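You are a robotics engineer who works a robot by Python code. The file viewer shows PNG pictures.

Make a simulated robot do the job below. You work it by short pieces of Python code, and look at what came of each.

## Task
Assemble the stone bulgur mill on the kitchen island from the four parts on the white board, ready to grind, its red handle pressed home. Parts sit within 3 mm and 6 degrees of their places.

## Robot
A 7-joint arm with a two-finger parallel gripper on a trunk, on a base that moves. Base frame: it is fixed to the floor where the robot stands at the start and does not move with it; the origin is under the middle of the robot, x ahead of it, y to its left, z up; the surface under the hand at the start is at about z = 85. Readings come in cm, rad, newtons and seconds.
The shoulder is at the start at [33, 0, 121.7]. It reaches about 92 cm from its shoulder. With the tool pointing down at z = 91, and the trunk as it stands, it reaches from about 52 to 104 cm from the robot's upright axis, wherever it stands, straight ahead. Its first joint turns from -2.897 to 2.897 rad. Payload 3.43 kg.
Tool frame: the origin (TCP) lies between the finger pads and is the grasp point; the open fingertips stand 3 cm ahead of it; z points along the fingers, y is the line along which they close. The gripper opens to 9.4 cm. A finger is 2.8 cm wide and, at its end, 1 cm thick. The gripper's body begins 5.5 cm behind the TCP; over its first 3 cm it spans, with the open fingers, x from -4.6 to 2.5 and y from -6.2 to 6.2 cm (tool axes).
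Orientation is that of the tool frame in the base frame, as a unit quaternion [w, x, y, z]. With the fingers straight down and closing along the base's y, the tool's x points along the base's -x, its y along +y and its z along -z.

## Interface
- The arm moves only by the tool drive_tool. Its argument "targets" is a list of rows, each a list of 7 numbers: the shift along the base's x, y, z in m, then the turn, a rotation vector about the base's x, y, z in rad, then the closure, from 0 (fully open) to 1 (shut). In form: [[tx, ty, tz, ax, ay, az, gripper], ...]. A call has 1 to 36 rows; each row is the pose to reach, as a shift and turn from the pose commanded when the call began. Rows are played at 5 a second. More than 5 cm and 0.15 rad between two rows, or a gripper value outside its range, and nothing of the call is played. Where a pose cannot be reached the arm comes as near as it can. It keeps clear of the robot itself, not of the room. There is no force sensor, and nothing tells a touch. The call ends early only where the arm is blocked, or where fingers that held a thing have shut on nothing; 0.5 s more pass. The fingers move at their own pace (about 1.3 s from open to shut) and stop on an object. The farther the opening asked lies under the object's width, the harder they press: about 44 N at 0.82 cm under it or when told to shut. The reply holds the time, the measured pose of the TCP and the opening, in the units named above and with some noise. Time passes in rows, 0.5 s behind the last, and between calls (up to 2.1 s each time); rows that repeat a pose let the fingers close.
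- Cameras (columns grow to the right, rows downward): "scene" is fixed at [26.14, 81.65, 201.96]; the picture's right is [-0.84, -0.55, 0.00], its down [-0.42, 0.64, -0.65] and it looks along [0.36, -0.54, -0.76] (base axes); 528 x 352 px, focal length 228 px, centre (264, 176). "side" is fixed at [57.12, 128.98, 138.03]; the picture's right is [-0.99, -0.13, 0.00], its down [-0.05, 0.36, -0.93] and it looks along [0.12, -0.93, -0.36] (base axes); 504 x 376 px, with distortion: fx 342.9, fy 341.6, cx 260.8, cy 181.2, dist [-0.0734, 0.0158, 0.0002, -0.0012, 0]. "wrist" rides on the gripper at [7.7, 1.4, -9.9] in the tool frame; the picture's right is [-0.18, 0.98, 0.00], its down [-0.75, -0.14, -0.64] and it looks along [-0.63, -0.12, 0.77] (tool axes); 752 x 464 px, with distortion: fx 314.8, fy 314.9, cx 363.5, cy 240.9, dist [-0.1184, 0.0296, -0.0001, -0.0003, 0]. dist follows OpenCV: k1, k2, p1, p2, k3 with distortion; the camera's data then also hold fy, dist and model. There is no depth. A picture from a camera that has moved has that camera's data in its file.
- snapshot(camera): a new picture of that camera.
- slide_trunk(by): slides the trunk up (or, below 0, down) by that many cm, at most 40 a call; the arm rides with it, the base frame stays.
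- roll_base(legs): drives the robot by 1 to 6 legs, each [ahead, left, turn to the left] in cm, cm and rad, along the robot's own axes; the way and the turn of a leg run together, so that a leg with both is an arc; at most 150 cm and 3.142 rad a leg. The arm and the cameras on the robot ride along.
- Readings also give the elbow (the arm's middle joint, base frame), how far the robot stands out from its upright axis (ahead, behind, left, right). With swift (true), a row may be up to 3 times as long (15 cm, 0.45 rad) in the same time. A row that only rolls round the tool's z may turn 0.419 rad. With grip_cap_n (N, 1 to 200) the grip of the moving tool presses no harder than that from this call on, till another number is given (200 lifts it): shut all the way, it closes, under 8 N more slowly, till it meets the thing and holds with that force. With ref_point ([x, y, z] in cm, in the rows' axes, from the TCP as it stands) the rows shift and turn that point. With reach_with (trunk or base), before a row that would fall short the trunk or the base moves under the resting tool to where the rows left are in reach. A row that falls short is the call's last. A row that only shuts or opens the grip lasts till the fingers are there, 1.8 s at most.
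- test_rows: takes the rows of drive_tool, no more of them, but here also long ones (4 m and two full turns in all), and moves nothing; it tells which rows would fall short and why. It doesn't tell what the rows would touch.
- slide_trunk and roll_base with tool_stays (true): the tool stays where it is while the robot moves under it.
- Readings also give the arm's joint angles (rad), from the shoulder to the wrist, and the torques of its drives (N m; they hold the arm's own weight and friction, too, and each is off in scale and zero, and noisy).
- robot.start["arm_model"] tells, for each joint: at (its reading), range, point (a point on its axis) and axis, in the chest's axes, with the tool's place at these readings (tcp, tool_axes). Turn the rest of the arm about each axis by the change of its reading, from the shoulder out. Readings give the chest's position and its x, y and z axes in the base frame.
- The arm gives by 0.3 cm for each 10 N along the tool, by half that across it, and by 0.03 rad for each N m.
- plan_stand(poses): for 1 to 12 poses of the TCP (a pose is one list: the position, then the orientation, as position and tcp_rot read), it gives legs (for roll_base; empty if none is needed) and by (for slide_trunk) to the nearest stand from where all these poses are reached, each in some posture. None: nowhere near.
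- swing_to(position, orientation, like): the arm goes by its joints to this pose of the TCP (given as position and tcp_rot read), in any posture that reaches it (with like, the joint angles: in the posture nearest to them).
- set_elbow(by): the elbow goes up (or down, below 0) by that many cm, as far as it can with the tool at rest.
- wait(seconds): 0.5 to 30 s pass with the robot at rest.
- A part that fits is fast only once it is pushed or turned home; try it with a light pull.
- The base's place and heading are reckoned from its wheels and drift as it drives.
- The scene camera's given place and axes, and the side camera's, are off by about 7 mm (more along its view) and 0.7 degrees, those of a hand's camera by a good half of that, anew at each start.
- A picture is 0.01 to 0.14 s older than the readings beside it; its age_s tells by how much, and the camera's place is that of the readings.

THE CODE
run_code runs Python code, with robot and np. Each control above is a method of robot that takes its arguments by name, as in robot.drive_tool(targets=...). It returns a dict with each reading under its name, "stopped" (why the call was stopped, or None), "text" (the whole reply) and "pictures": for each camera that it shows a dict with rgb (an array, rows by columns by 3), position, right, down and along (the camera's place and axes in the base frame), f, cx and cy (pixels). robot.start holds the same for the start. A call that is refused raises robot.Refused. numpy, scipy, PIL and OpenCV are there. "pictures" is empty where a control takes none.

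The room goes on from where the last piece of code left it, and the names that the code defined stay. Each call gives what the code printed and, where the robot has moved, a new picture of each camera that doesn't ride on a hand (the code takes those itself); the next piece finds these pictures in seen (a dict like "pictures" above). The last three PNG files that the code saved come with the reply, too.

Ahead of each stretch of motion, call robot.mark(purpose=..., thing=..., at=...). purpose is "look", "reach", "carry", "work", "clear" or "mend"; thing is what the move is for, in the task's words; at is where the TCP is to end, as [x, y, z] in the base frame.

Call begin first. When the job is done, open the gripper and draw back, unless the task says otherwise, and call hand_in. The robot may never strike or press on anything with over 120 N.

Request:
begin()

```text
The code runs in /workdir/runs/start0.
clock: 0.0
position: [42.21, 34.6, 112.69]
tcp_rot: [0.0, -0.001, 1.0, 0.0]
finger_gap: 9.4
joint angles: [-2.241, 1.452, 1.138, 2.04, -1.662, -2.011, 0.208]
joint torques: [1.54, 14.97, -8.26, -0.91, -1.18, -0.03, 0.04]
elbow: [12.74, 31.16, 119.18]
trunk travel left (down, up): [-41.2, 19.8]
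robot x, y, heading: [0.09, -0.38, -0.001]
stands out: [55.0, 45.0, 45.4, 32.9]
chest position: [33.0, 0.05, 121.68]
chest axes: [[1.0, 0.0, -0.0001], [0.0, 1.0, -0.0001], [0.0001, 0.0001, 1.0]]
at 0 s; pictures: scene, side
```

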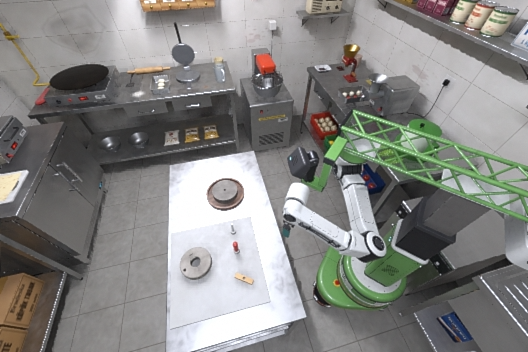

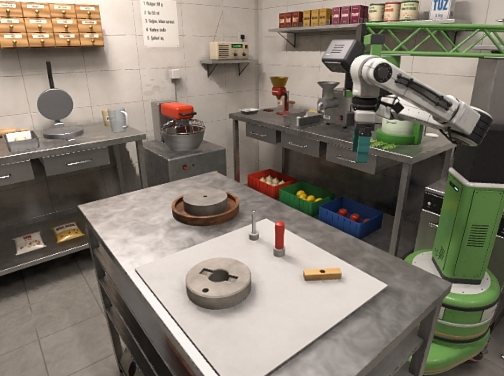

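```python
from PIL import Image
import cv2, json
print(robot.start.keys())
print(robot.start['arm_model'])
P=robot.start['pictures']
for k,v in P.items():
    print(k,{a:b for a,b in v.items() if a!='rgb'})
def crop(pic,box,s,name):
    im=Image.fromarray(pic['rgb'] if isinstance(pic,dict) else pic).crop(box)
    im=im.resize((int(im.width*s),int(im.height*s)),Image.BICUBIC); im.save(name)
crop(P['scene'],(160,160,290,310),7,'a.png')
crop(P['side'],(150,170,360,320),6,'b.png')
w=robot.snapshot(camera='wrist')
print(w.keys()); print(w['text'])
W=w['pictures']['wrist']
print({a:b for a,b in W.items() if a!='rgb'})
Image.fromarray(W['rgb']).save('c.png')
```

```text
dict_keys(['stopped', 'text', 'clock', 'position', 'tcp_rot', 'finger_gap', 'joint angles', 'joint torques', 'elbow', 'trunk travel left (down, up)', 'robot x, y, heading', 'stands out', 'chest position', 'chest axes', 'pictures', 'arm_model'])
{'at': [-2.24013, 1.45124, 1.13813, 2.03942, -1.6612, -2.0101, 0.207], 'range': [[-2.86234, 2.86234], [-1.15192, 2.16421], [-2.56563, 2.56563], [0.03491, 2.56563], [-2.86234, 2.86234], [-2.00713, 2.00713], [-3.00197, 3.00197]], 'point': [[-0.01, -0.02, 10.02], [-0.01, -0.02, 0.02], [-6.86, 8.65, -1.3], [-20.31, 31.13, -2.83], [-11.89, 36.71, 1.95], [9.25, 34.55, 11.47], [9.25, 34.55, 4.47]], 'axis': [[0.0001, 0.0001, -1.0], [0.7842, 0.6205, 0.0001], [-0.6161, 0.7786, -0.1191], [0.396, 0.1754, -0.9013], [0.8857, 0.1858, 0.4254], [0.2054, -0.9787, -0.0001], [0.0001, 0.0002, -1.0]], 'slides': [False, False, False, False, False, False, False], 'tcp': [9.25, 34.55, -9.03], 'tool_axes': [[-1.0, 0.0, -0.0001], [0.0, 1.0, 0.0002], [0.0001, 0.0002, -1.0]]}
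scene {'position': array([ 26.14,  81.65, 201.96]), 'right': array([-0.8351, -0.5501,  0.    ]), 'down': array([-0.4197,  0.6371, -0.6465]), 'along': array([ 0.3557, -0.5399, -0.7629]), 'f': 228.3, 'cx': 264.0, 'cy': 176.0, 'age_s': 0.087}
wrist {'position': array([ 34.59,  35.91, 122.75]), 'right': array([ 1.825e-01,  9.832e-01, -4.000e-04]), 'down': array([ 0.7543, -0.1397,  0.6415]), 'along': array([ 0.6307, -0.1174, -0.7671]), 'f': 314.8, 'cx': 363.5, 'cy': 240.9, 'fy': 314.9, 'dist': array([-1.184e-01,  2.960e-02, -1.000e-04, -3.000e-04,  0.000e+00]), 'model': 'radial', 'age_s': 0.077}
side {'position': array([ 57.12, 128.98, 138.03]), 'right': array([-0.992 , -0.1262,  0.    ]), 'down': array([-0.0454,  0.3568, -0.9331]), 'along': array([ 0.1177, -0.9256, -0.3597]), 'f': 342.9, 'cx': 260.8, 'cy': 181.2, 'fy': 341.6, 'dist': array([-0.0734,  0.0158,  0.0002, -0.0012,  0.    ]), 'model': 'radial', 'age_s': 0.089}
dict_keys(['stopped', 'text', 'taken', 'pictures'])
taken
{'position': array([ 34.59,  35.91, 122.75]), 'right': array([ 1.825e-01,  9.832e-01, -4.000e-04]), 'down': array([ 0.7543, -0.1397,  0.6415]), 'along': array([ 0.6307, -0.1174, -0.7671]), 'f': 314.8, 'cx': 363.5, 'cy': 240.9, 'fy': 314.9, 'dist': array([-1.184e-01,  2.960e-02, -1.000e-04, -3.000e-04,  0.000e+00]), 'model': 'radial', 'age_s': 0.077}
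at 0 s; pictures: a.png, b.png, c.png
```

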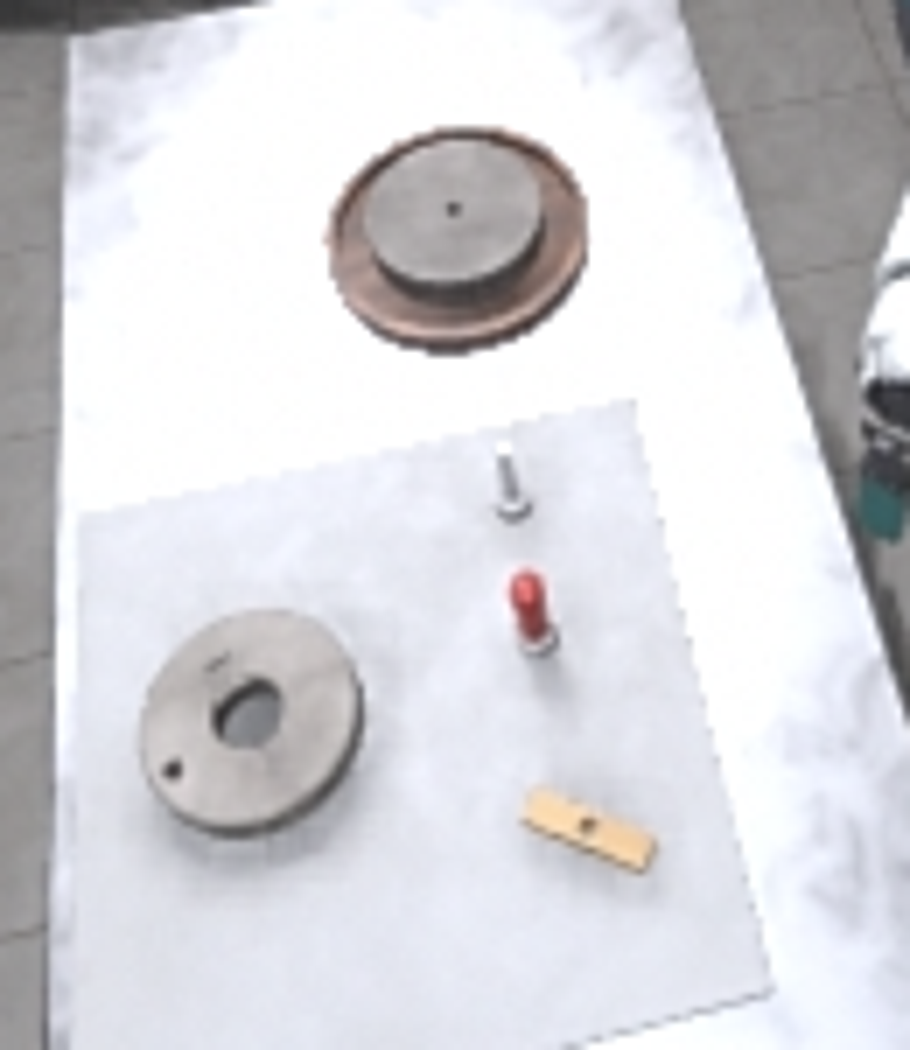

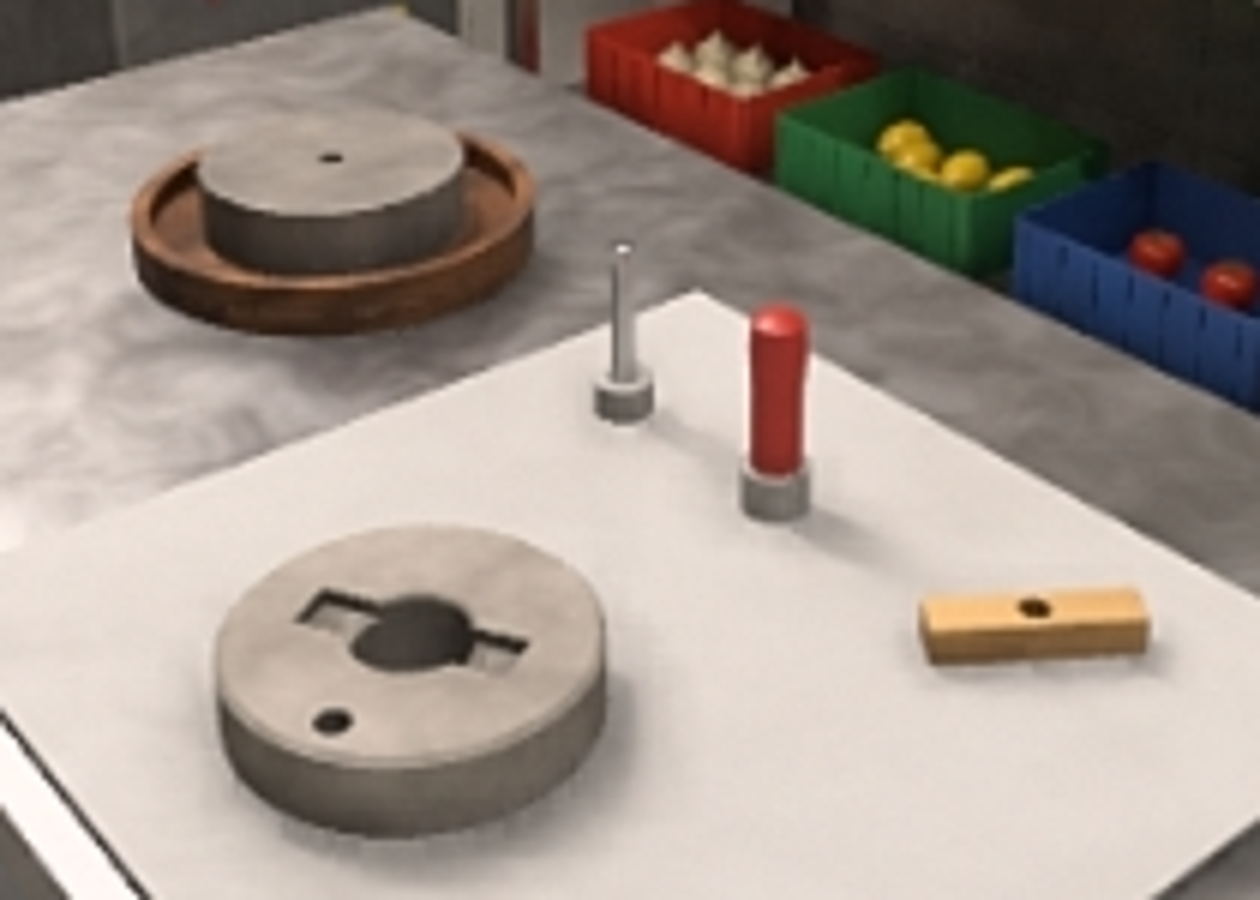

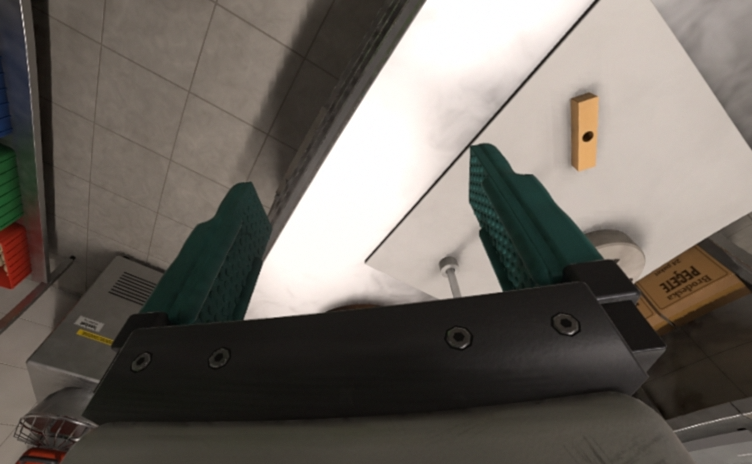

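```python
from scipy.spatial.transform import Rotation as Rot
from scipy.optimize import least_squares
np.set_printoptions(precision=3,suppress=True,linewidth=150)
def snap(cam,n=1):
    ps=[robot.snapshot(camera=cam)['pictures'][cam] for i in range(n)]
    p=dict(ps[-1]); p['rgbf']=np.mean([q['rgb'].astype(float) for q in ps],0); p['rgb']=np.clip(p['rgbf']+.5,0,255).astype(np.uint8)
    for k in ['position','right','down','along']: p[k]=np.mean([q[k] for q in ps],0)
    return p
def Kd(p):
    K=np.array([[p['f'],0,p['cx']],[0,p.get('fy',p['f']),p['cy']],[0,0,1.]])
    return K,np.array(p.get('dist',np.zeros(5)),float)
def Rm(p):
    M=np.array([p['right'],p['down'],p['along']]).T
    u,s,vt=np.linalg.svd(M); return u@vt
def proj(p,X):
    X=np.atleast_2d(np.array(X,float)); K,d=Kd(p)
    Xc=(X-p['position'])@Rm(p)
    return cv2.projectPoints(Xc,np.zeros(3),np.zeros(3),K,d)[0].reshape(-1,2)
def ray(p,uv):
    K,d=Kd(p); uv=np.array(uv,float).reshape(-1,1,2)
    n=cv2.undistortPointsIter(uv,K,d,None,None,(3,50,1e-9)).reshape(-1,2)
    v=np.c_[n,np.ones(len(n))]@Rm(p).T
    return v/np.linalg.norm(v,axis=1,keepdims=True)
def onz(p,uv,z):
    v=ray(p,uv); t=(z-p['position'][2])/v[:,2]
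    return (p['position']+v*t[:,None]).squeeze()
def tri(obs):
    A=np.zeros((3,3));b=np.zeros(3)
    for p,uv in obs:
        v=ray(p,uv)[0];M=np.eye(3)-np.outer(v,v);A+=M;b+=M@p['position']
    X=np.linalg.solve(A,b)
    return X,[ (proj(p,X)[0]-uv).round(2) for p,uv in obs]
S0=snap('scene',12);D0=snap('side',12);W0=snap('wrist',12)
crop(S0,(170,215,270,295),11,'a.png')
crop(D0,(175,200,350,315),7,'b.png')
crop(W0,(420,70,660,310),4,'c.png')
sa=lambda x,y:np.array([160+x/7-.5,160+y/7-.5]); sb=lambda x,y:np.array([150+x/6-.5,170+y/6-.5])
for n,a,b in [('lowhole',(453,208),(331,158)),('pintop',(505,447),(623,246)),('handtop',(526,580),(780,312)),('barhole',(588,824),(1034,608)),('hhole',(173,769),(333,721)),('eye',(246,713),(413,632)),('boardc',(635,400),(698,290))]:
    print(n,tri([(S0,sa(*a)),(D0,sb(*b))]))
```

```text
lowhole (array([90.264, 26.066, 92.286]), [array([1.36, 1.14]), array([-2.78, -1.48])])
pintop (array([70.947, 42.87 , 95.969]), [array([1.17, 1.15]), array([-2.67, -1.36])])
handtop (array([62.972, 50.483, 96.952]), [array([1.12, 1.23]), array([-2.78, -1.37])])
barhole (array([51.841, 59.457, 88.956]), [array([0.82, 1.17]), array([-2.48, -1.2 ])])
hhole (array([76.761, 72.307, 91.129]), [array([1.  , 0.97]), array([-2.78, -1.4 ])])
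eye (array([75.258, 66.892, 91.154]), [array([1.06, 1.05]), array([-2.85, -1.45])])
boardc (array([68.627, 30.545, 87.432]), [array([0.86, 0.87]), array([-1.93, -0.96])])
at 0 s; pictures: a.png, b.png, c.png
```

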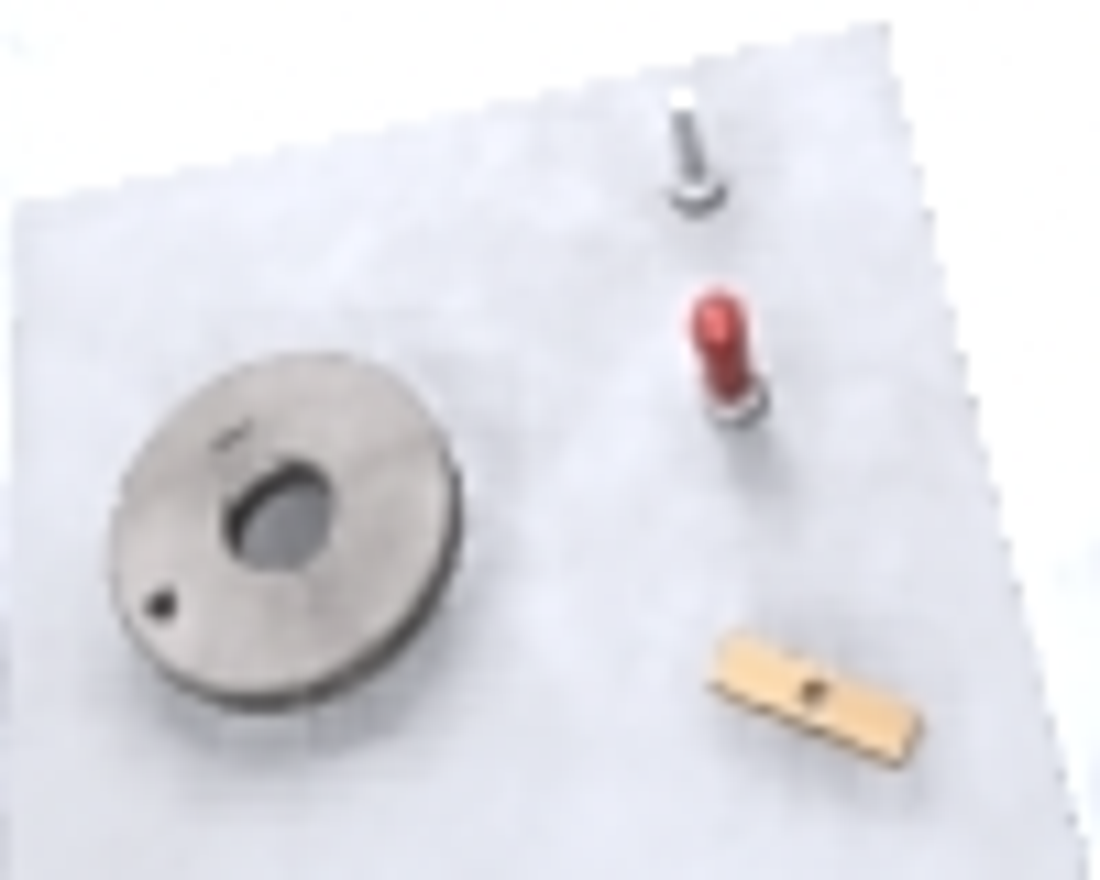

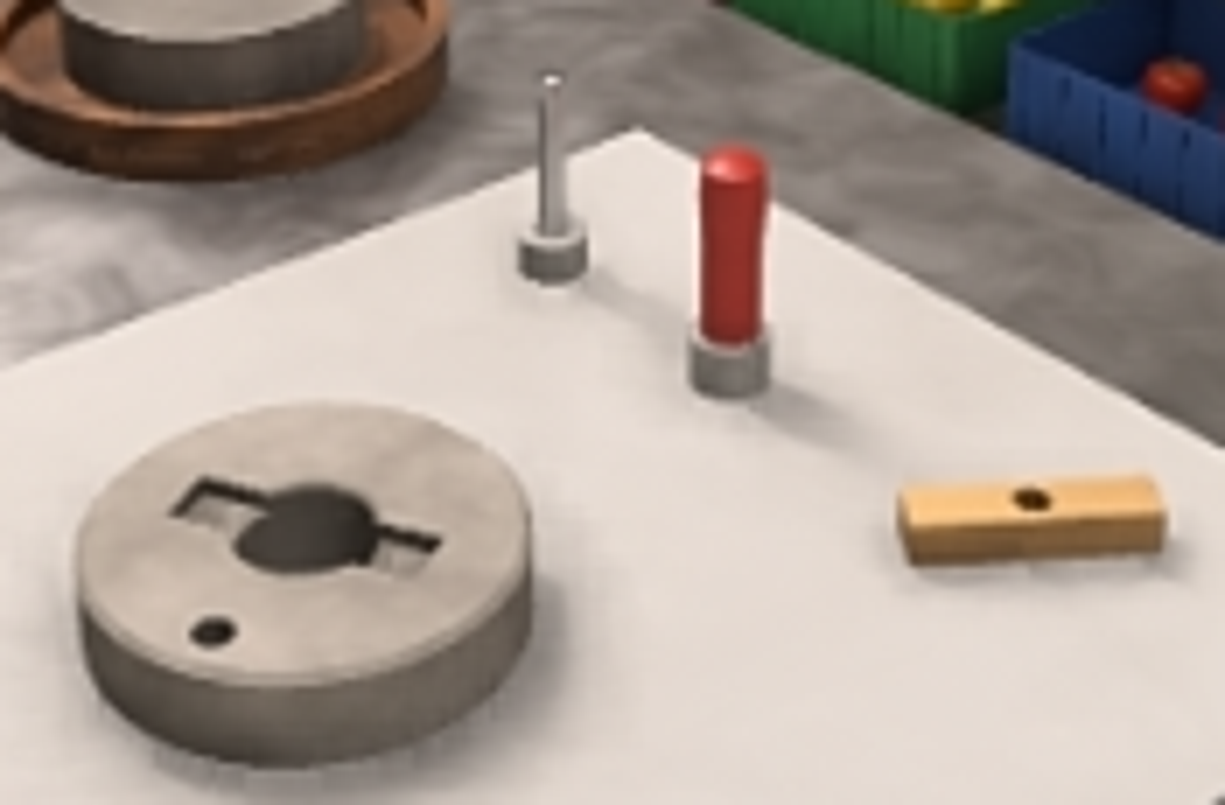

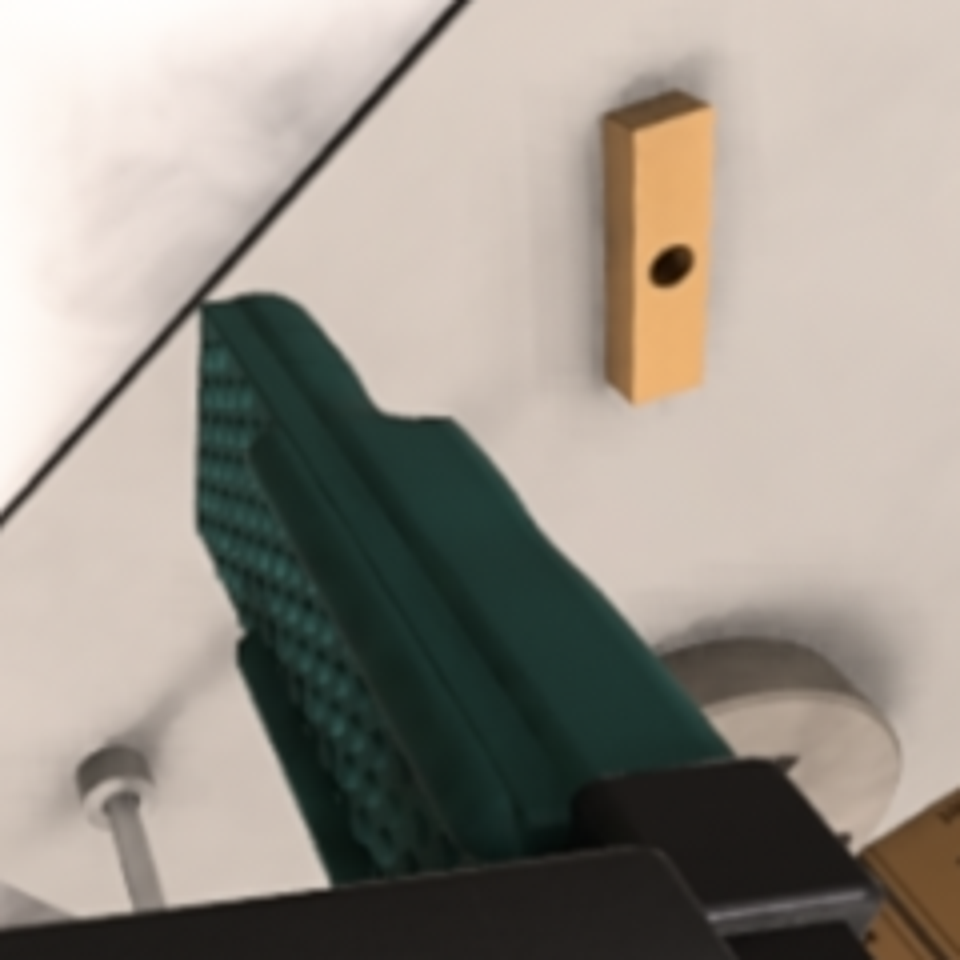

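```python
crop(S0,(264,60,528,352),4,'a.png')
crop(D0,(290,0,504,376),3,'b.png')
crop(S0,(0,0,528,352),2.5,'c.png')
for n,uv in [('isl far R',(254,151)),('isl near R',(305,316)),('isl far L',(170,165))]:
    print(n,onz(S0,uv,85.5))
sb=lambda x,y:np.array([175+x/7-.5,200+y/7-.5])
for n,uv,z in [('stL',(76,548),90),('stR',(533,520),90),('stT',(330,402),90),('stB',(280,686),90),('eyeL',(235,545),90),('eyeR',(378,520),90),('eyeT',(315,483),90),('eyeB',(297,573),90),('s1',(203,476),90),('s2',(171,514),90),('s3',(442,540),90),('s4',(414,578),90),('hhL',(190,633),90),('hhR',(236,630),90)]:
    print(n,onz(D0,sb(*uv),z))
wc=lambda x,y:np.array([420+x/4-.5,70+y/4-.5])
print(tri([(W0,wc(672,266)),(D0,sb(1031,499))]))
print(tri([(W0,wc(120,800)),(D0,sb(552,231))]))
for uv in [(635,131),(713,105),(704,382),(634,404)]: print(onz(W0,wc(*uv),87.8))
```

```text
isl far R [ 99.876 -16.882  85.5  ]
isl near R [20.95  56.738 85.5  ]
isl far L [140.687  26.888  85.5  ]
stL [82.048 67.896 90.   ]
stR [67.667 64.461 90.   ]
stT [75.853 58.574 90.   ]
stB [73.864 73.5   90.   ]
eyeL [77.    67.039 90.   ]
eyeR [72.705 65.117 90.   ]
eyeT [75.236 63.383 90.   ]
eyeB [74.664 68.182 90.   ]
s1 [79.079 63.499 90.   ]
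s2 [79.533 65.709 90.   ]
s3 [70.424 65.896 90.   ]
s4 [70.933 67.941 90.   ]
hhL [77.202 71.499 90.   ]
hhR [75.842 71.168 90.   ]
(array([51.443, 59.329, 88.687]), [array([ 0.62, -1.94]), array([-0.85, -0.42])])
(array([70.411, 42.745, 88.618]), [array([ 0.22, -1.52]), array([-0.52, -0.62])])
[47.842 57.861 87.8  ]
[47.399 60.011 87.8  ]
[56.309 61.996 87.8  ]
[56.768 59.775 87.8  ]
at 0 s; pictures: a.png, b.png, c.png
```

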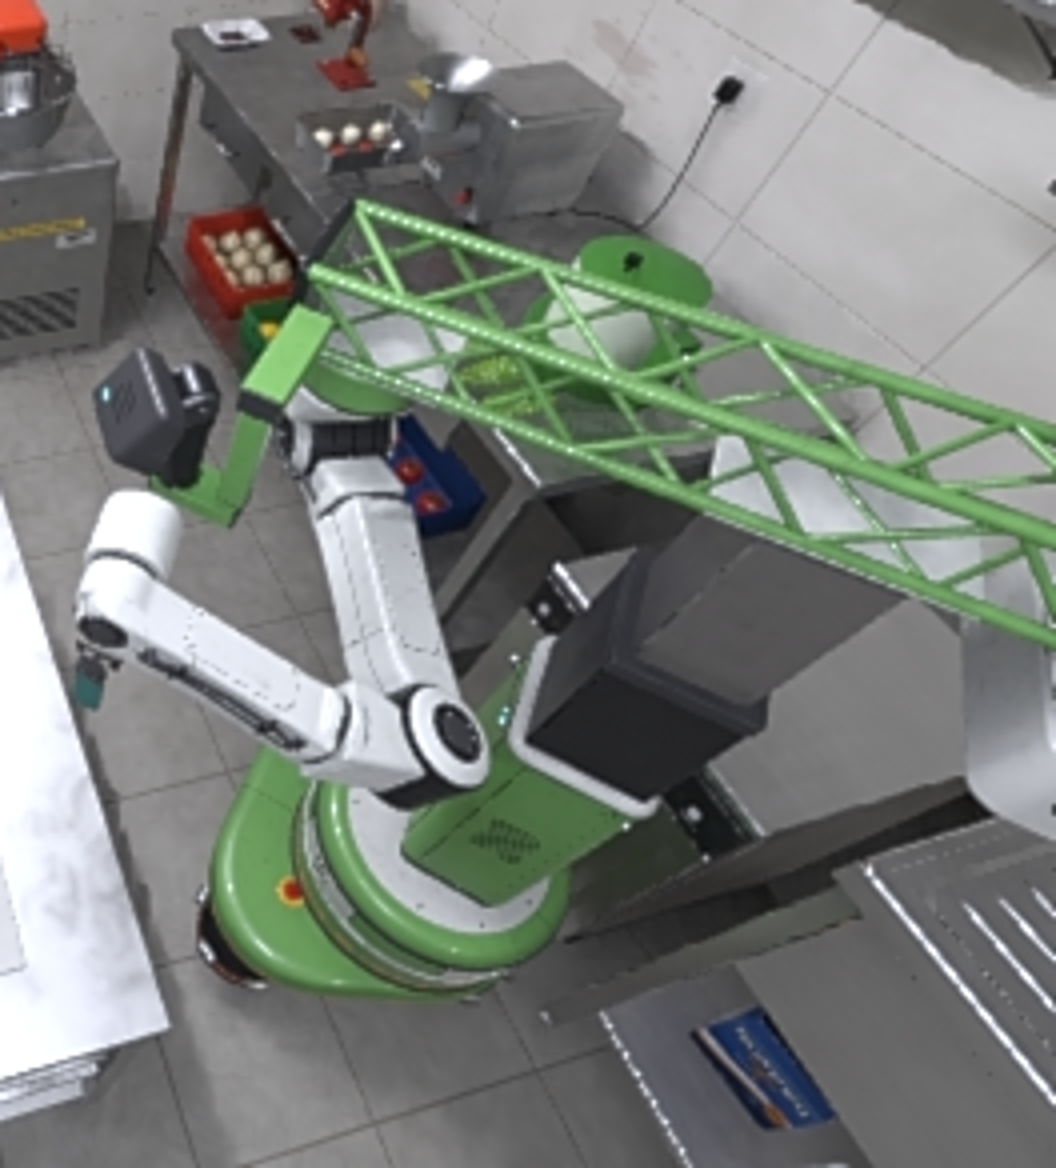

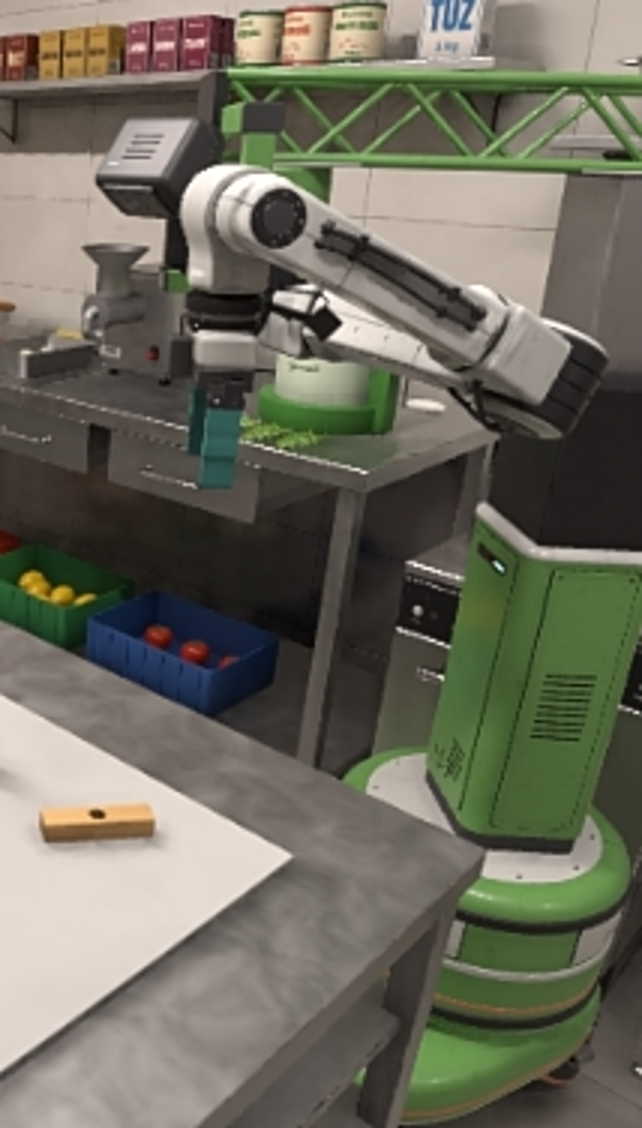

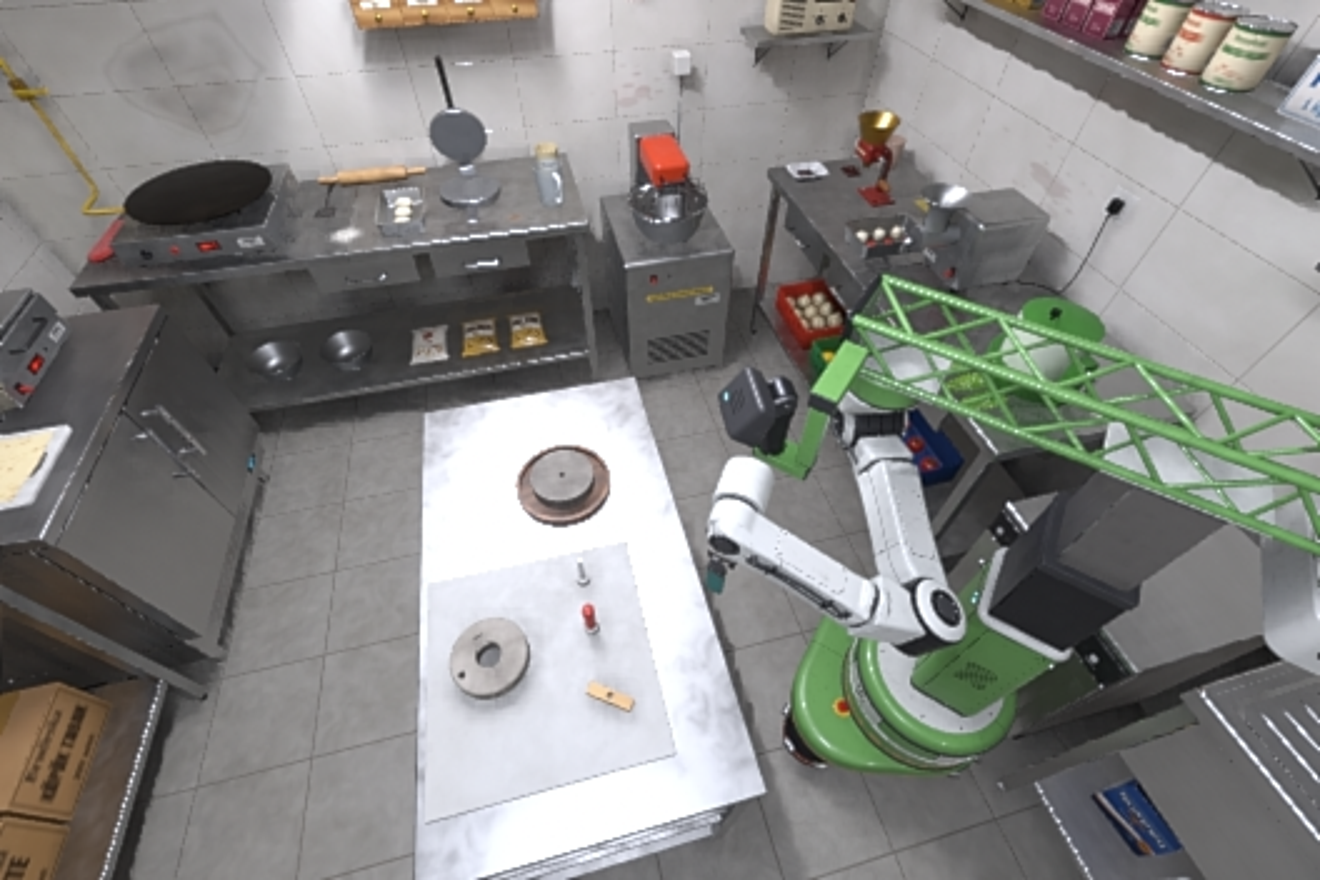

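```python
def Rtool(psi,tilt=None):
    R=Rot.from_euler('z',psi)*Rot.from_quat([0,1,0,0])
    return R
def q_wxyz(R):
    x,y,z,w=R.as_quat(); return [w,x,y,z]
def R_of(q): return Rot.from_quat([q[1],q[2],q[3],q[0]])
d=np.deg2rad
poses=[[73.7,61,89.5]+q_wxyz(Rtool(d(-15))),[73.7,61,103]+q_wxyz(Rtool(d(-15))),[88.8,21,95]+q_wxyz(Rtool(d(-15))),[51.5,59.4,90]+q_wxyz(Rtool(d(12))),[70.5,42.7,96]+q_wxyz(Rtool(0)),[70.5,42.7,110]+q_wxyz(Rtool(0)),[90,26,110]+q_wxyz(Rtool(0))]
print(robot.plan_stand(poses=poses))
for uv,z in [((314,292),5),((317,280),18),((320,262),18),((330,249),18),((328,303),18),((350,308),15)]:
    X=onz(S0,uv,z); print(X, X[:2]@[.682,.731])
st=robot.start
Rt=R_of(st['tcp_rot']); pt=np.array(st['position'])
print('cam in tool',Rt.inv().apply(W0['position']-pt)); print(Rt.inv().as_matrix()@Rm(W0))
def overlay(p,pts,box,s,name,lines=None):
    im=np.array(Image.fromarray(p['rgb']).crop(box).resize((int((box[2]-box[0])*s),int((box[3]-box[1])*s)),Image.BICUBIC))
    f=lambda uv:((np.array(uv)+.5-box[:2])*s-.5)
    if pts is not None:
      for uv in pts:
        u=f(uv); cv2.circle(im,(int(round(u[0])),int(round(u[1]))),2,(255,0,0),-1)
    for L in (lines or []):
        cv2.polylines(im,[np.round(f(L)*16).astype(np.int32)],False,(0,255,0),1,cv2.LINE_AA,4)
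    Image.fromarray(im).save(name)
pts=[[x,y,z] for x in(-1.4,1.4) for y in(-4.7,4.7,-5.7,5.7) for z in (3,0,-3)]
g=dict(W0); g['rgb']=(255*(W0['rgbf']/255)**.6).astype(np.uint8)
overlay(g,proj(W0,pt+Rt.apply(pts)),(100,120,660,380),2.6,'a.png')
crop(D0,(340,95,390,170),12,'b.png')
```

```text
{'stopped': None, 'text': 'legs: [[7.5, 15.0, 0.0]]\nby: 0.0', 'legs': [[7.5, 15.0, 0.0]], 'by': 0.0, 'pictures': {}}
[18.837 20.894  5.   ] 28.120269005702408
[21.028 15.997 18.   ] 26.035166261979846
[24.812  2.169 18.   ] 18.50743258821745
[ 22.356 -12.303  18.   ] 6.25333224632953
[ 7.802 25.981 18.   ] 24.313218848215936
[-7.012 19.354 15.   ] 9.36532488773097
cam in tool [  7.617   1.325 -10.06 ]
[[-0.184 -0.754 -0.63 ]
 [ 0.983 -0.141 -0.119]
 [ 0.    -0.642  0.767]]
at 0 s; pictures: scene, side, a.png, b.png
```

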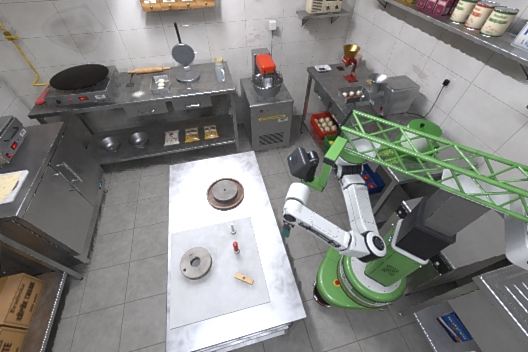

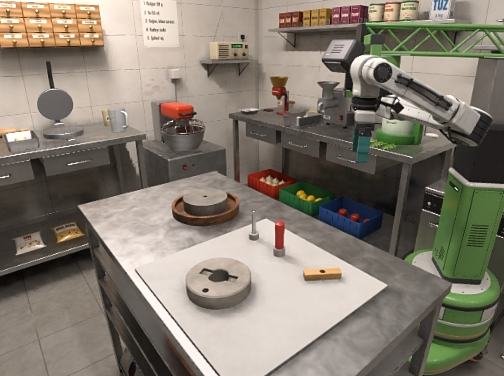

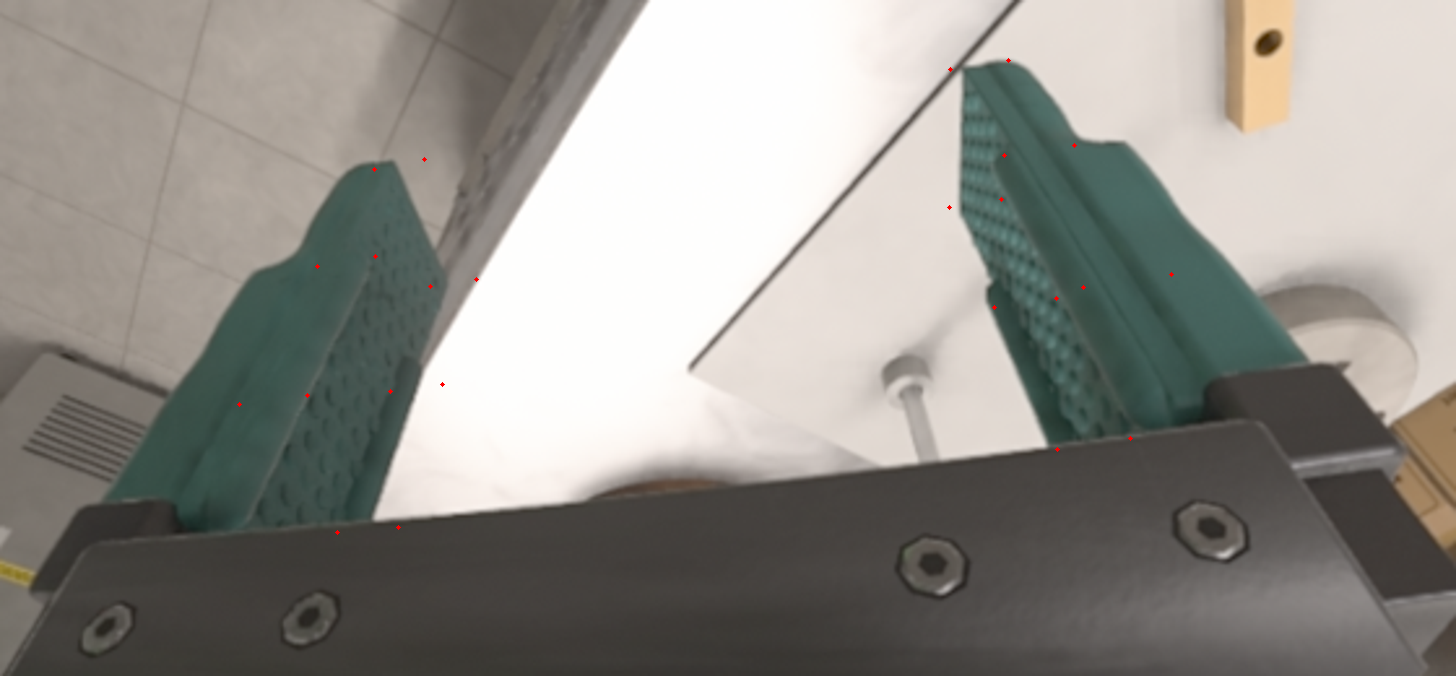

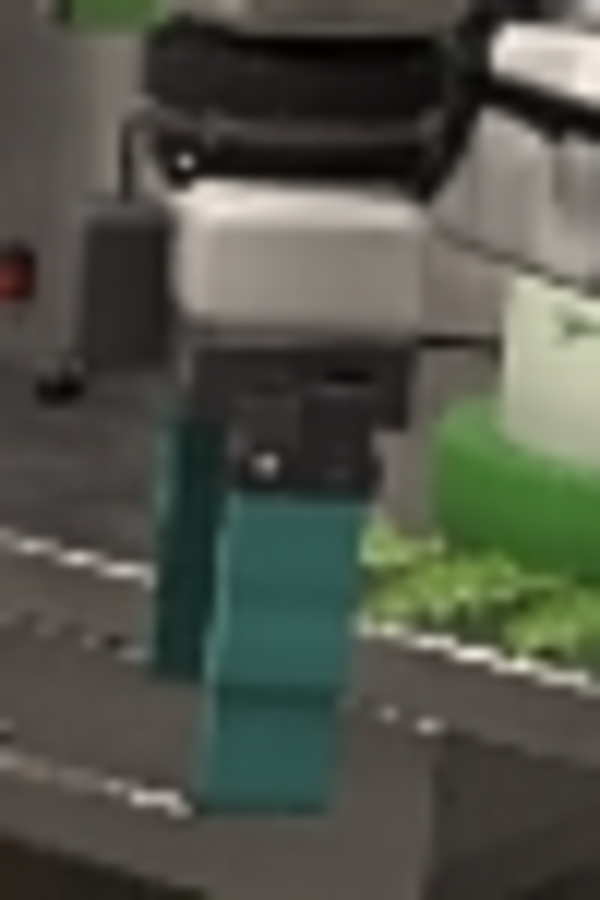

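```python
LOG=[]
def rec(r,tag):
    LOG.append((tag,{k:v for k,v in r.items() if k!='pictures'}))
    print(tag,'stopped',r['stopped'],'| pos',r['position'],'rot',r['tcp_rot'],'gap',r['finger_gap'],'t',r['clock'])
    print('  q',r['joint angles'],'\n  tau',r['joint torques'],'\n  chest',r['chest position'],'base',r['robot x, y, heading'],'elbow',r['elbow'])
robot.mark(purpose='reach',thing='upper stone',at=[47.2,45.6,112.7])
r=robot.roll_base(legs=[[5,11,0]]); rec(r,'roll'); print(r['text'])
V={}
def view(tag,r,n=8):
    p=snap('wrist',n); p['tcp']=np.array(r['position']); p['Rt']=R_of(r['tcp_rot']); p['gap']=r['finger_gap']; V[tag]=p
    print('  cam in tool',p['Rt'].inv().apply(p['position']-p['tcp']))
    return p
W0['tcp']=pt;W0['Rt']=Rt
p=view('v1',r); crop(p,(0,0,752,464),2,'a.png')
```

```text
roll stopped None | pos [47.28, 45.57, 112.59] rot [0.0, 0.0, 1.0, 0.0] gap 9.4 t 1.5
  q [-2.241, 1.452, 1.138, 2.039, -1.662, -2.011, 0.208] 
  tau [1.5, 14.85, -8.23, -0.74, -1.16, 0.01, 0.07] 
  chest [37.84, 10.93, 121.76] base [5.01, 11.15, 0.002] elbow [17.65, 42.21, 118.71]
clock: 1.5
position: [47.28, 45.57, 112.59]
tcp_rot: [0.0, 0.0, 1.0, 0.0]
finger_gap: 9.4
joint angles: [-2.241, 1.452, 1.138, 2.039, -1.662, -2.011, 0.208]
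joint torques: [1.5, 14.85, -8.23, -0.74, -1.16, 0.01, 0.07]
elbow: [17.65, 42.21, 118.71]
trunk travel left (down, up): [-41.2, 19.8]
robot x, y, heading: [5.01, 11.15, 0.002]
stands out: [55.0, 45.0, 45.4, 32.2]
chest position: [37.84, 10.93, 121.76]
chest axes: [[1.0, -0.0013, 0.0], [0.0013, 1.0, -0.0001], [0.0, 0.0001, 1.0]]
  cam in tool [  7.71   1.42 -10.12]
at 2 s; pictures: scene, side, a.png
```

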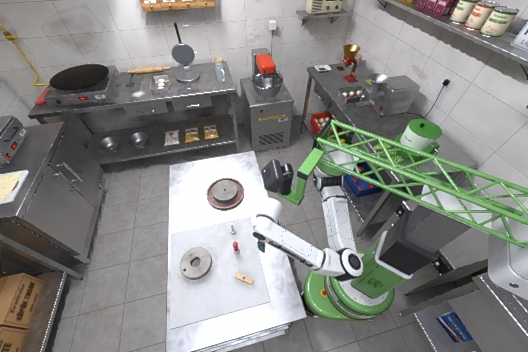

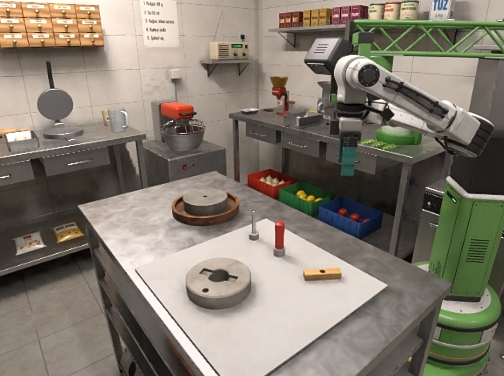

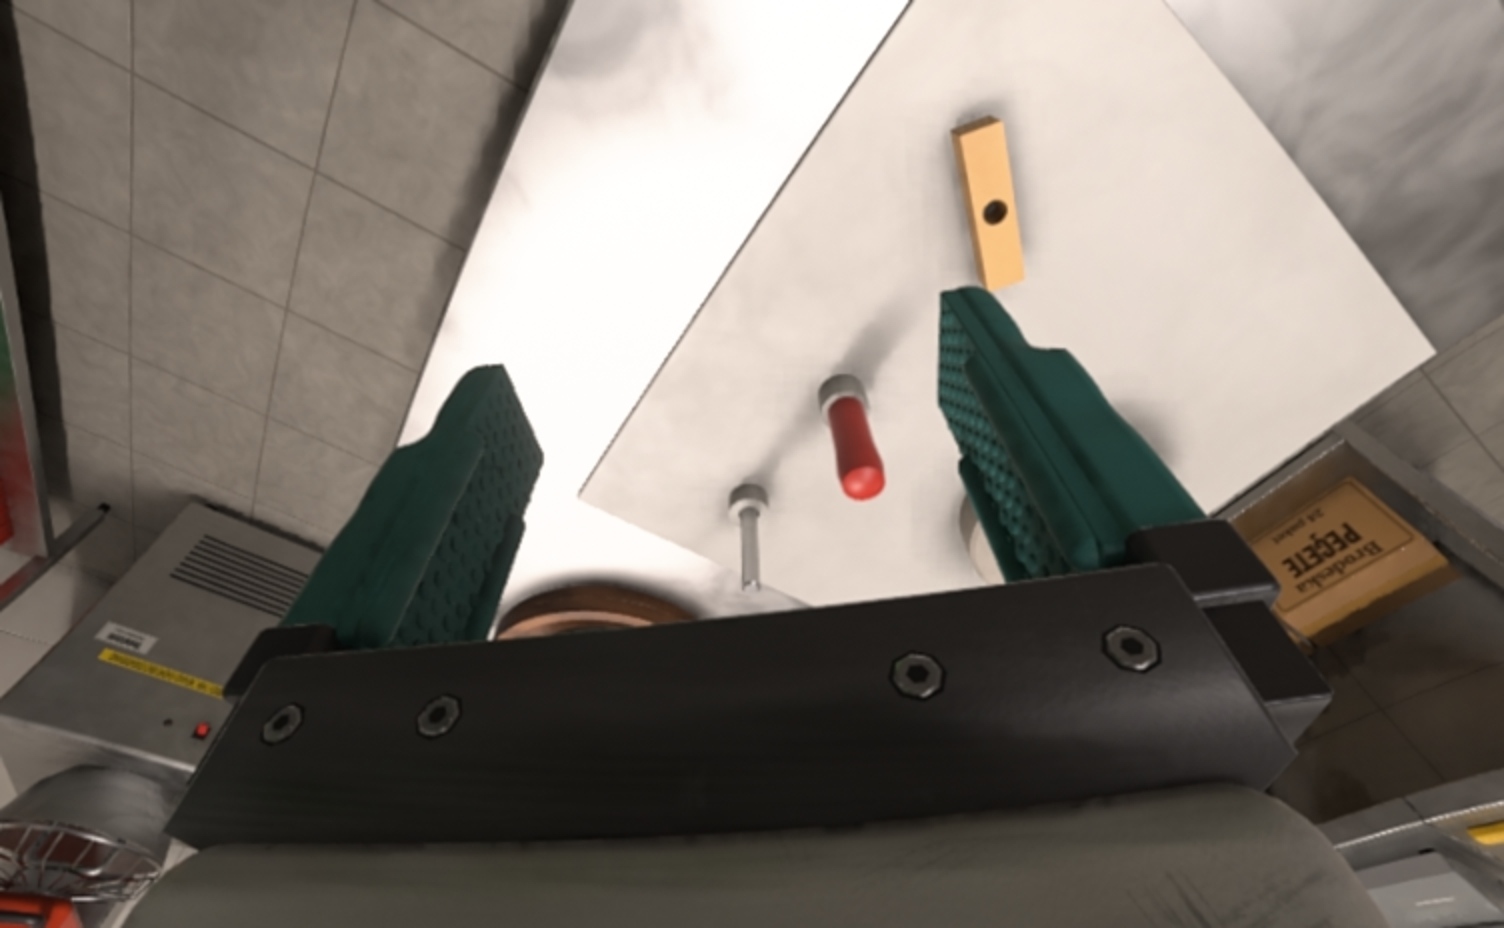

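```python
AM=robot.start['arm_model']
def fk(q):
    T=np.eye(4)
    for i in range(7):
        R=Rot.from_rotvec(np.array(AM['axis'][i])/np.linalg.norm(AM['axis'][i])*(q[i]-AM['at'][i])).as_matrix(); p=np.array(AM['point'][i])
        A=np.eye(4);A[:3,:3]=R;A[:3,3]=p-R@p; T=T@A
    return T[:3,:3]@AM['tcp']+T[:3,3], T[:3,:3]@np.array(AM['tool_axes']).T
CMD={'p':np.array([47.24,45.6,112.64]),'R':Rtool(0.0013),'g':0.0}
def gv(gap): return float(np.clip(1-gap/9.4,0,1))
def path_rows(wps,R1=None,g1=None,step=3.6,rstep=0.11,blend=4.0,nmin=2,rspan=(0,1),gspan=(0,1)):
    pts=[CMD['p']]+[np.array(w,float) for w in wps]
    dense=[pts[0]]
    for i in range(1,len(pts)-1):
        a,b,c=pts[i-1],pts[i],pts[i+1]
        bl=blend[i-1] if hasattr(blend,'__len__') else blend
        la=np.linalg.norm(b-a);lc=np.linalg.norm(c-b)
        s=b+(a-b)/la*min(bl,la*(0.95 if i==1 else .5)); e=b+(c-b)/lc*min(bl,lc*(0.95 if i==len(pts)-2 else .5))
        for t in np.linspace(0,1,20): dense.append((1-t)**2*s+2*t*(1-t)*b+t*t*e)
    dense.append(pts[-1]); dense=np.array(dense)
    L=np.r_[0,np.cumsum(np.linalg.norm(np.diff(dense,axis=0),axis=1))]
    R1=CMD['R'] if R1 is None else R1; g1=CMD['g'] if g1 is None else g1
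    rv=(R1*CMD['R'].inv()).as_rotvec()
    n=int(max(nmin,np.ceil(1.35*L[-1]/step),np.ceil(1.35*np.linalg.norm(rv)/(rspan[1]-rspan[0])/rstep)))
    t=(np.arange(n)+.5)/n; v=np.minimum(1,np.minimum(t,1-t)/.25); s=np.cumsum(v)/v.sum()
    rows=[]
    for u in s:
        p=np.array([np.interp(u*L[-1],L,dense[:,k]) for k in range(3)])
        ur=np.clip((u-rspan[0])/(rspan[1]-rspan[0]),0,1); ug=np.clip((u-gspan[0])/(gspan[1]-gspan[0]),0,1)
        rows.append([*map(float,(p-CMD['p'])/100),*map(float,rv*ur),float(CMD['g']+(g1-CMD['g'])*ug)])
    return rows
def play(rows,tag,**kw):
    r=robot.drive_tool(targets=rows,**kw)
    last=rows[-1]
    CMD['p']=CMD['p']+np.array(last[:3])*100; CMD['R']=Rot.from_rotvec(last[3:6])*CMD['R']; CMD['g']=last[6]
    rec(r,tag); r['cmd']=CMD['p'].copy(); LOG[-1][1]['cmd']=CMD['p'].copy(); LOG[-1][1]['cmdR']=CMD['R']
    print('  cmd',CMD['p'],'err',np.array(r['position'])-CMD['p'],'roterr',(R_of(r['tcp_rot'])*CMD['R'].inv()).as_rotvec())
    known=('clock','position','tcp_rot','finger_gap','joint','elbow','trunk','robot x','stands','chest')
    ex=[l for l in r['text'].split('\n') if not l.startswith(known)]
    if ex: print('  TEXT',ex)
    return r
rows=path_rows([[67.5,60,105]],Rtool(d(-15)),gv(7.8))
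t=robot.test_rows(targets=rows);print(len(rows),t['text'])
```

```text
10 every row is in reach
at 2 s; pictures: scene, side
```

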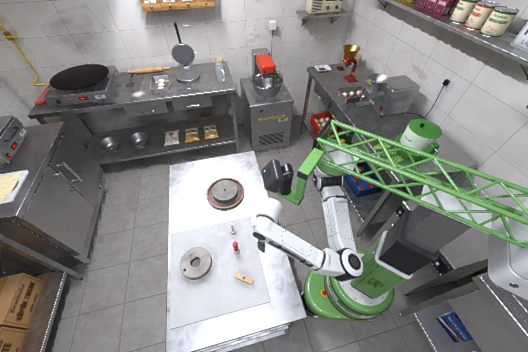

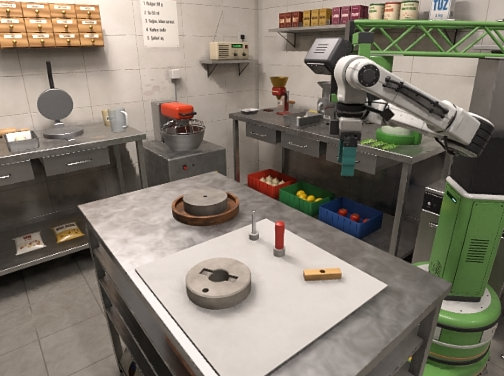

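```python
robot.mark(purpose='reach',thing='upper stone',at=[72.5,61.2,103])
rows=path_rows([[68,58.5,108],[72.5,61.2,103]],Rtool(d(-15)),gv(7.8),blend=6)
r=play(rows,'v2'); p=view('v2',r); crop(p,(0,0,752,464),2,'a.png')
```

```text
v2 stopped stopped in row 10: the arm was blocked (arm near the robot's body); the commanded pose is now the measured one | pos [66.84, 57.77, 107.45] rot [0.003, 0.097, 0.995, 0.0] gap 7.92 t 4.2
  q [-1.726, 1.552, 1.361, 1.347, -1.51, -1.766, 0.583] 
  tau [1.08, 20.31, -9.49, -0.19, -1.39, -0.13, 0.11] 
  chest [37.86, 10.89, 121.76] base [5.14, 10.88, -0.003] elbow [35.62, 48.21, 121.86]
  cmd [ 72.5  61.2 103. ] err [-5.66 -3.43  4.45] roterr [-0.001 -0.006  0.067]
  TEXT ["stopped in row 10: the arm was blocked (arm near the robot's body); the commanded pose is now the measured one"]
  cam in tool [  7.56    1.492 -10.114]
at 4 s; pictures: scene, side, a.png
```

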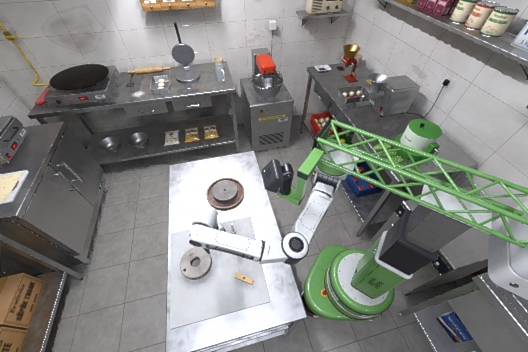

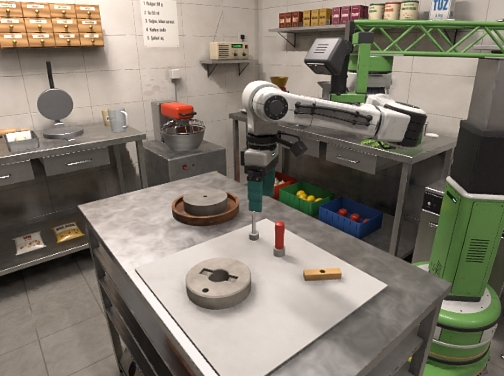

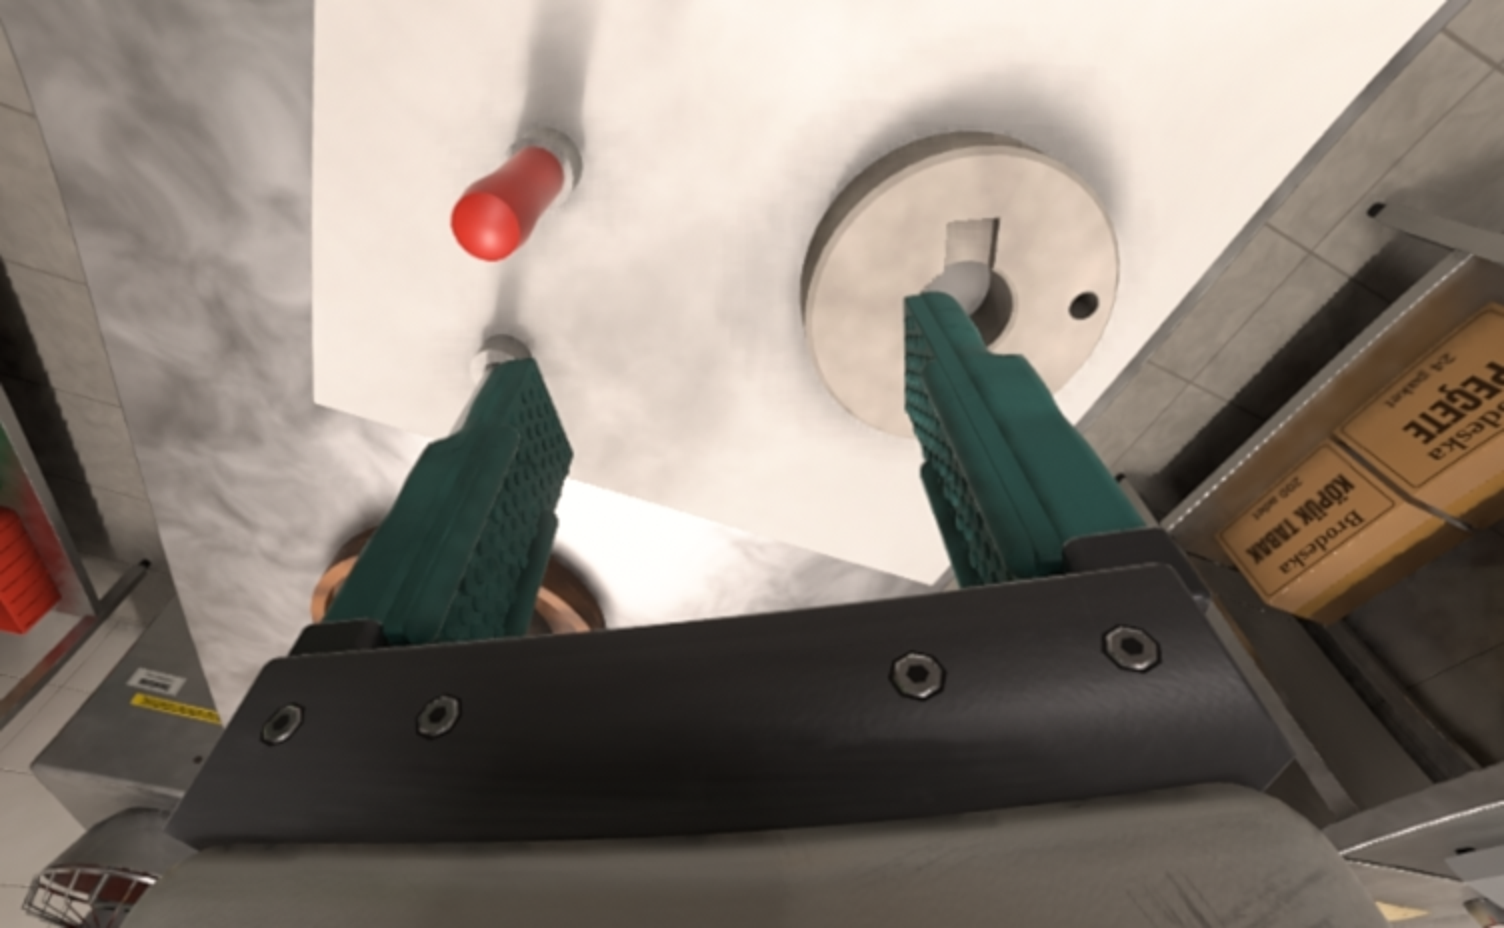

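```python
CMD['p']=np.array(r['position']);CMD['R']=R_of(r['tcp_rot']);CMD['g']=gv(7.92)
S2=snap('scene',8);D2=snap('side',8)
crop(S2,(240,110,380,270),7,'a.png');crop(D2,(230,10,430,170),6,'b.png')
for tag,x in LOG: 
    pp,RR=fk(x['joint angles']); print(pp+[37.86,10.9,121.72],x['position'],Rot.from_matrix(RR).as_quat())
```

```text
[ 47.058  45.456 112.716] [47.28, 45.57, 112.59] [ 0.  1. -0. -0.]
[ 66.791  57.746 107.678] [66.84, 57.77, 107.45] [ 0.098  0.995 -0.001  0.003]
at 4 s; pictures: a.png, b.png
```

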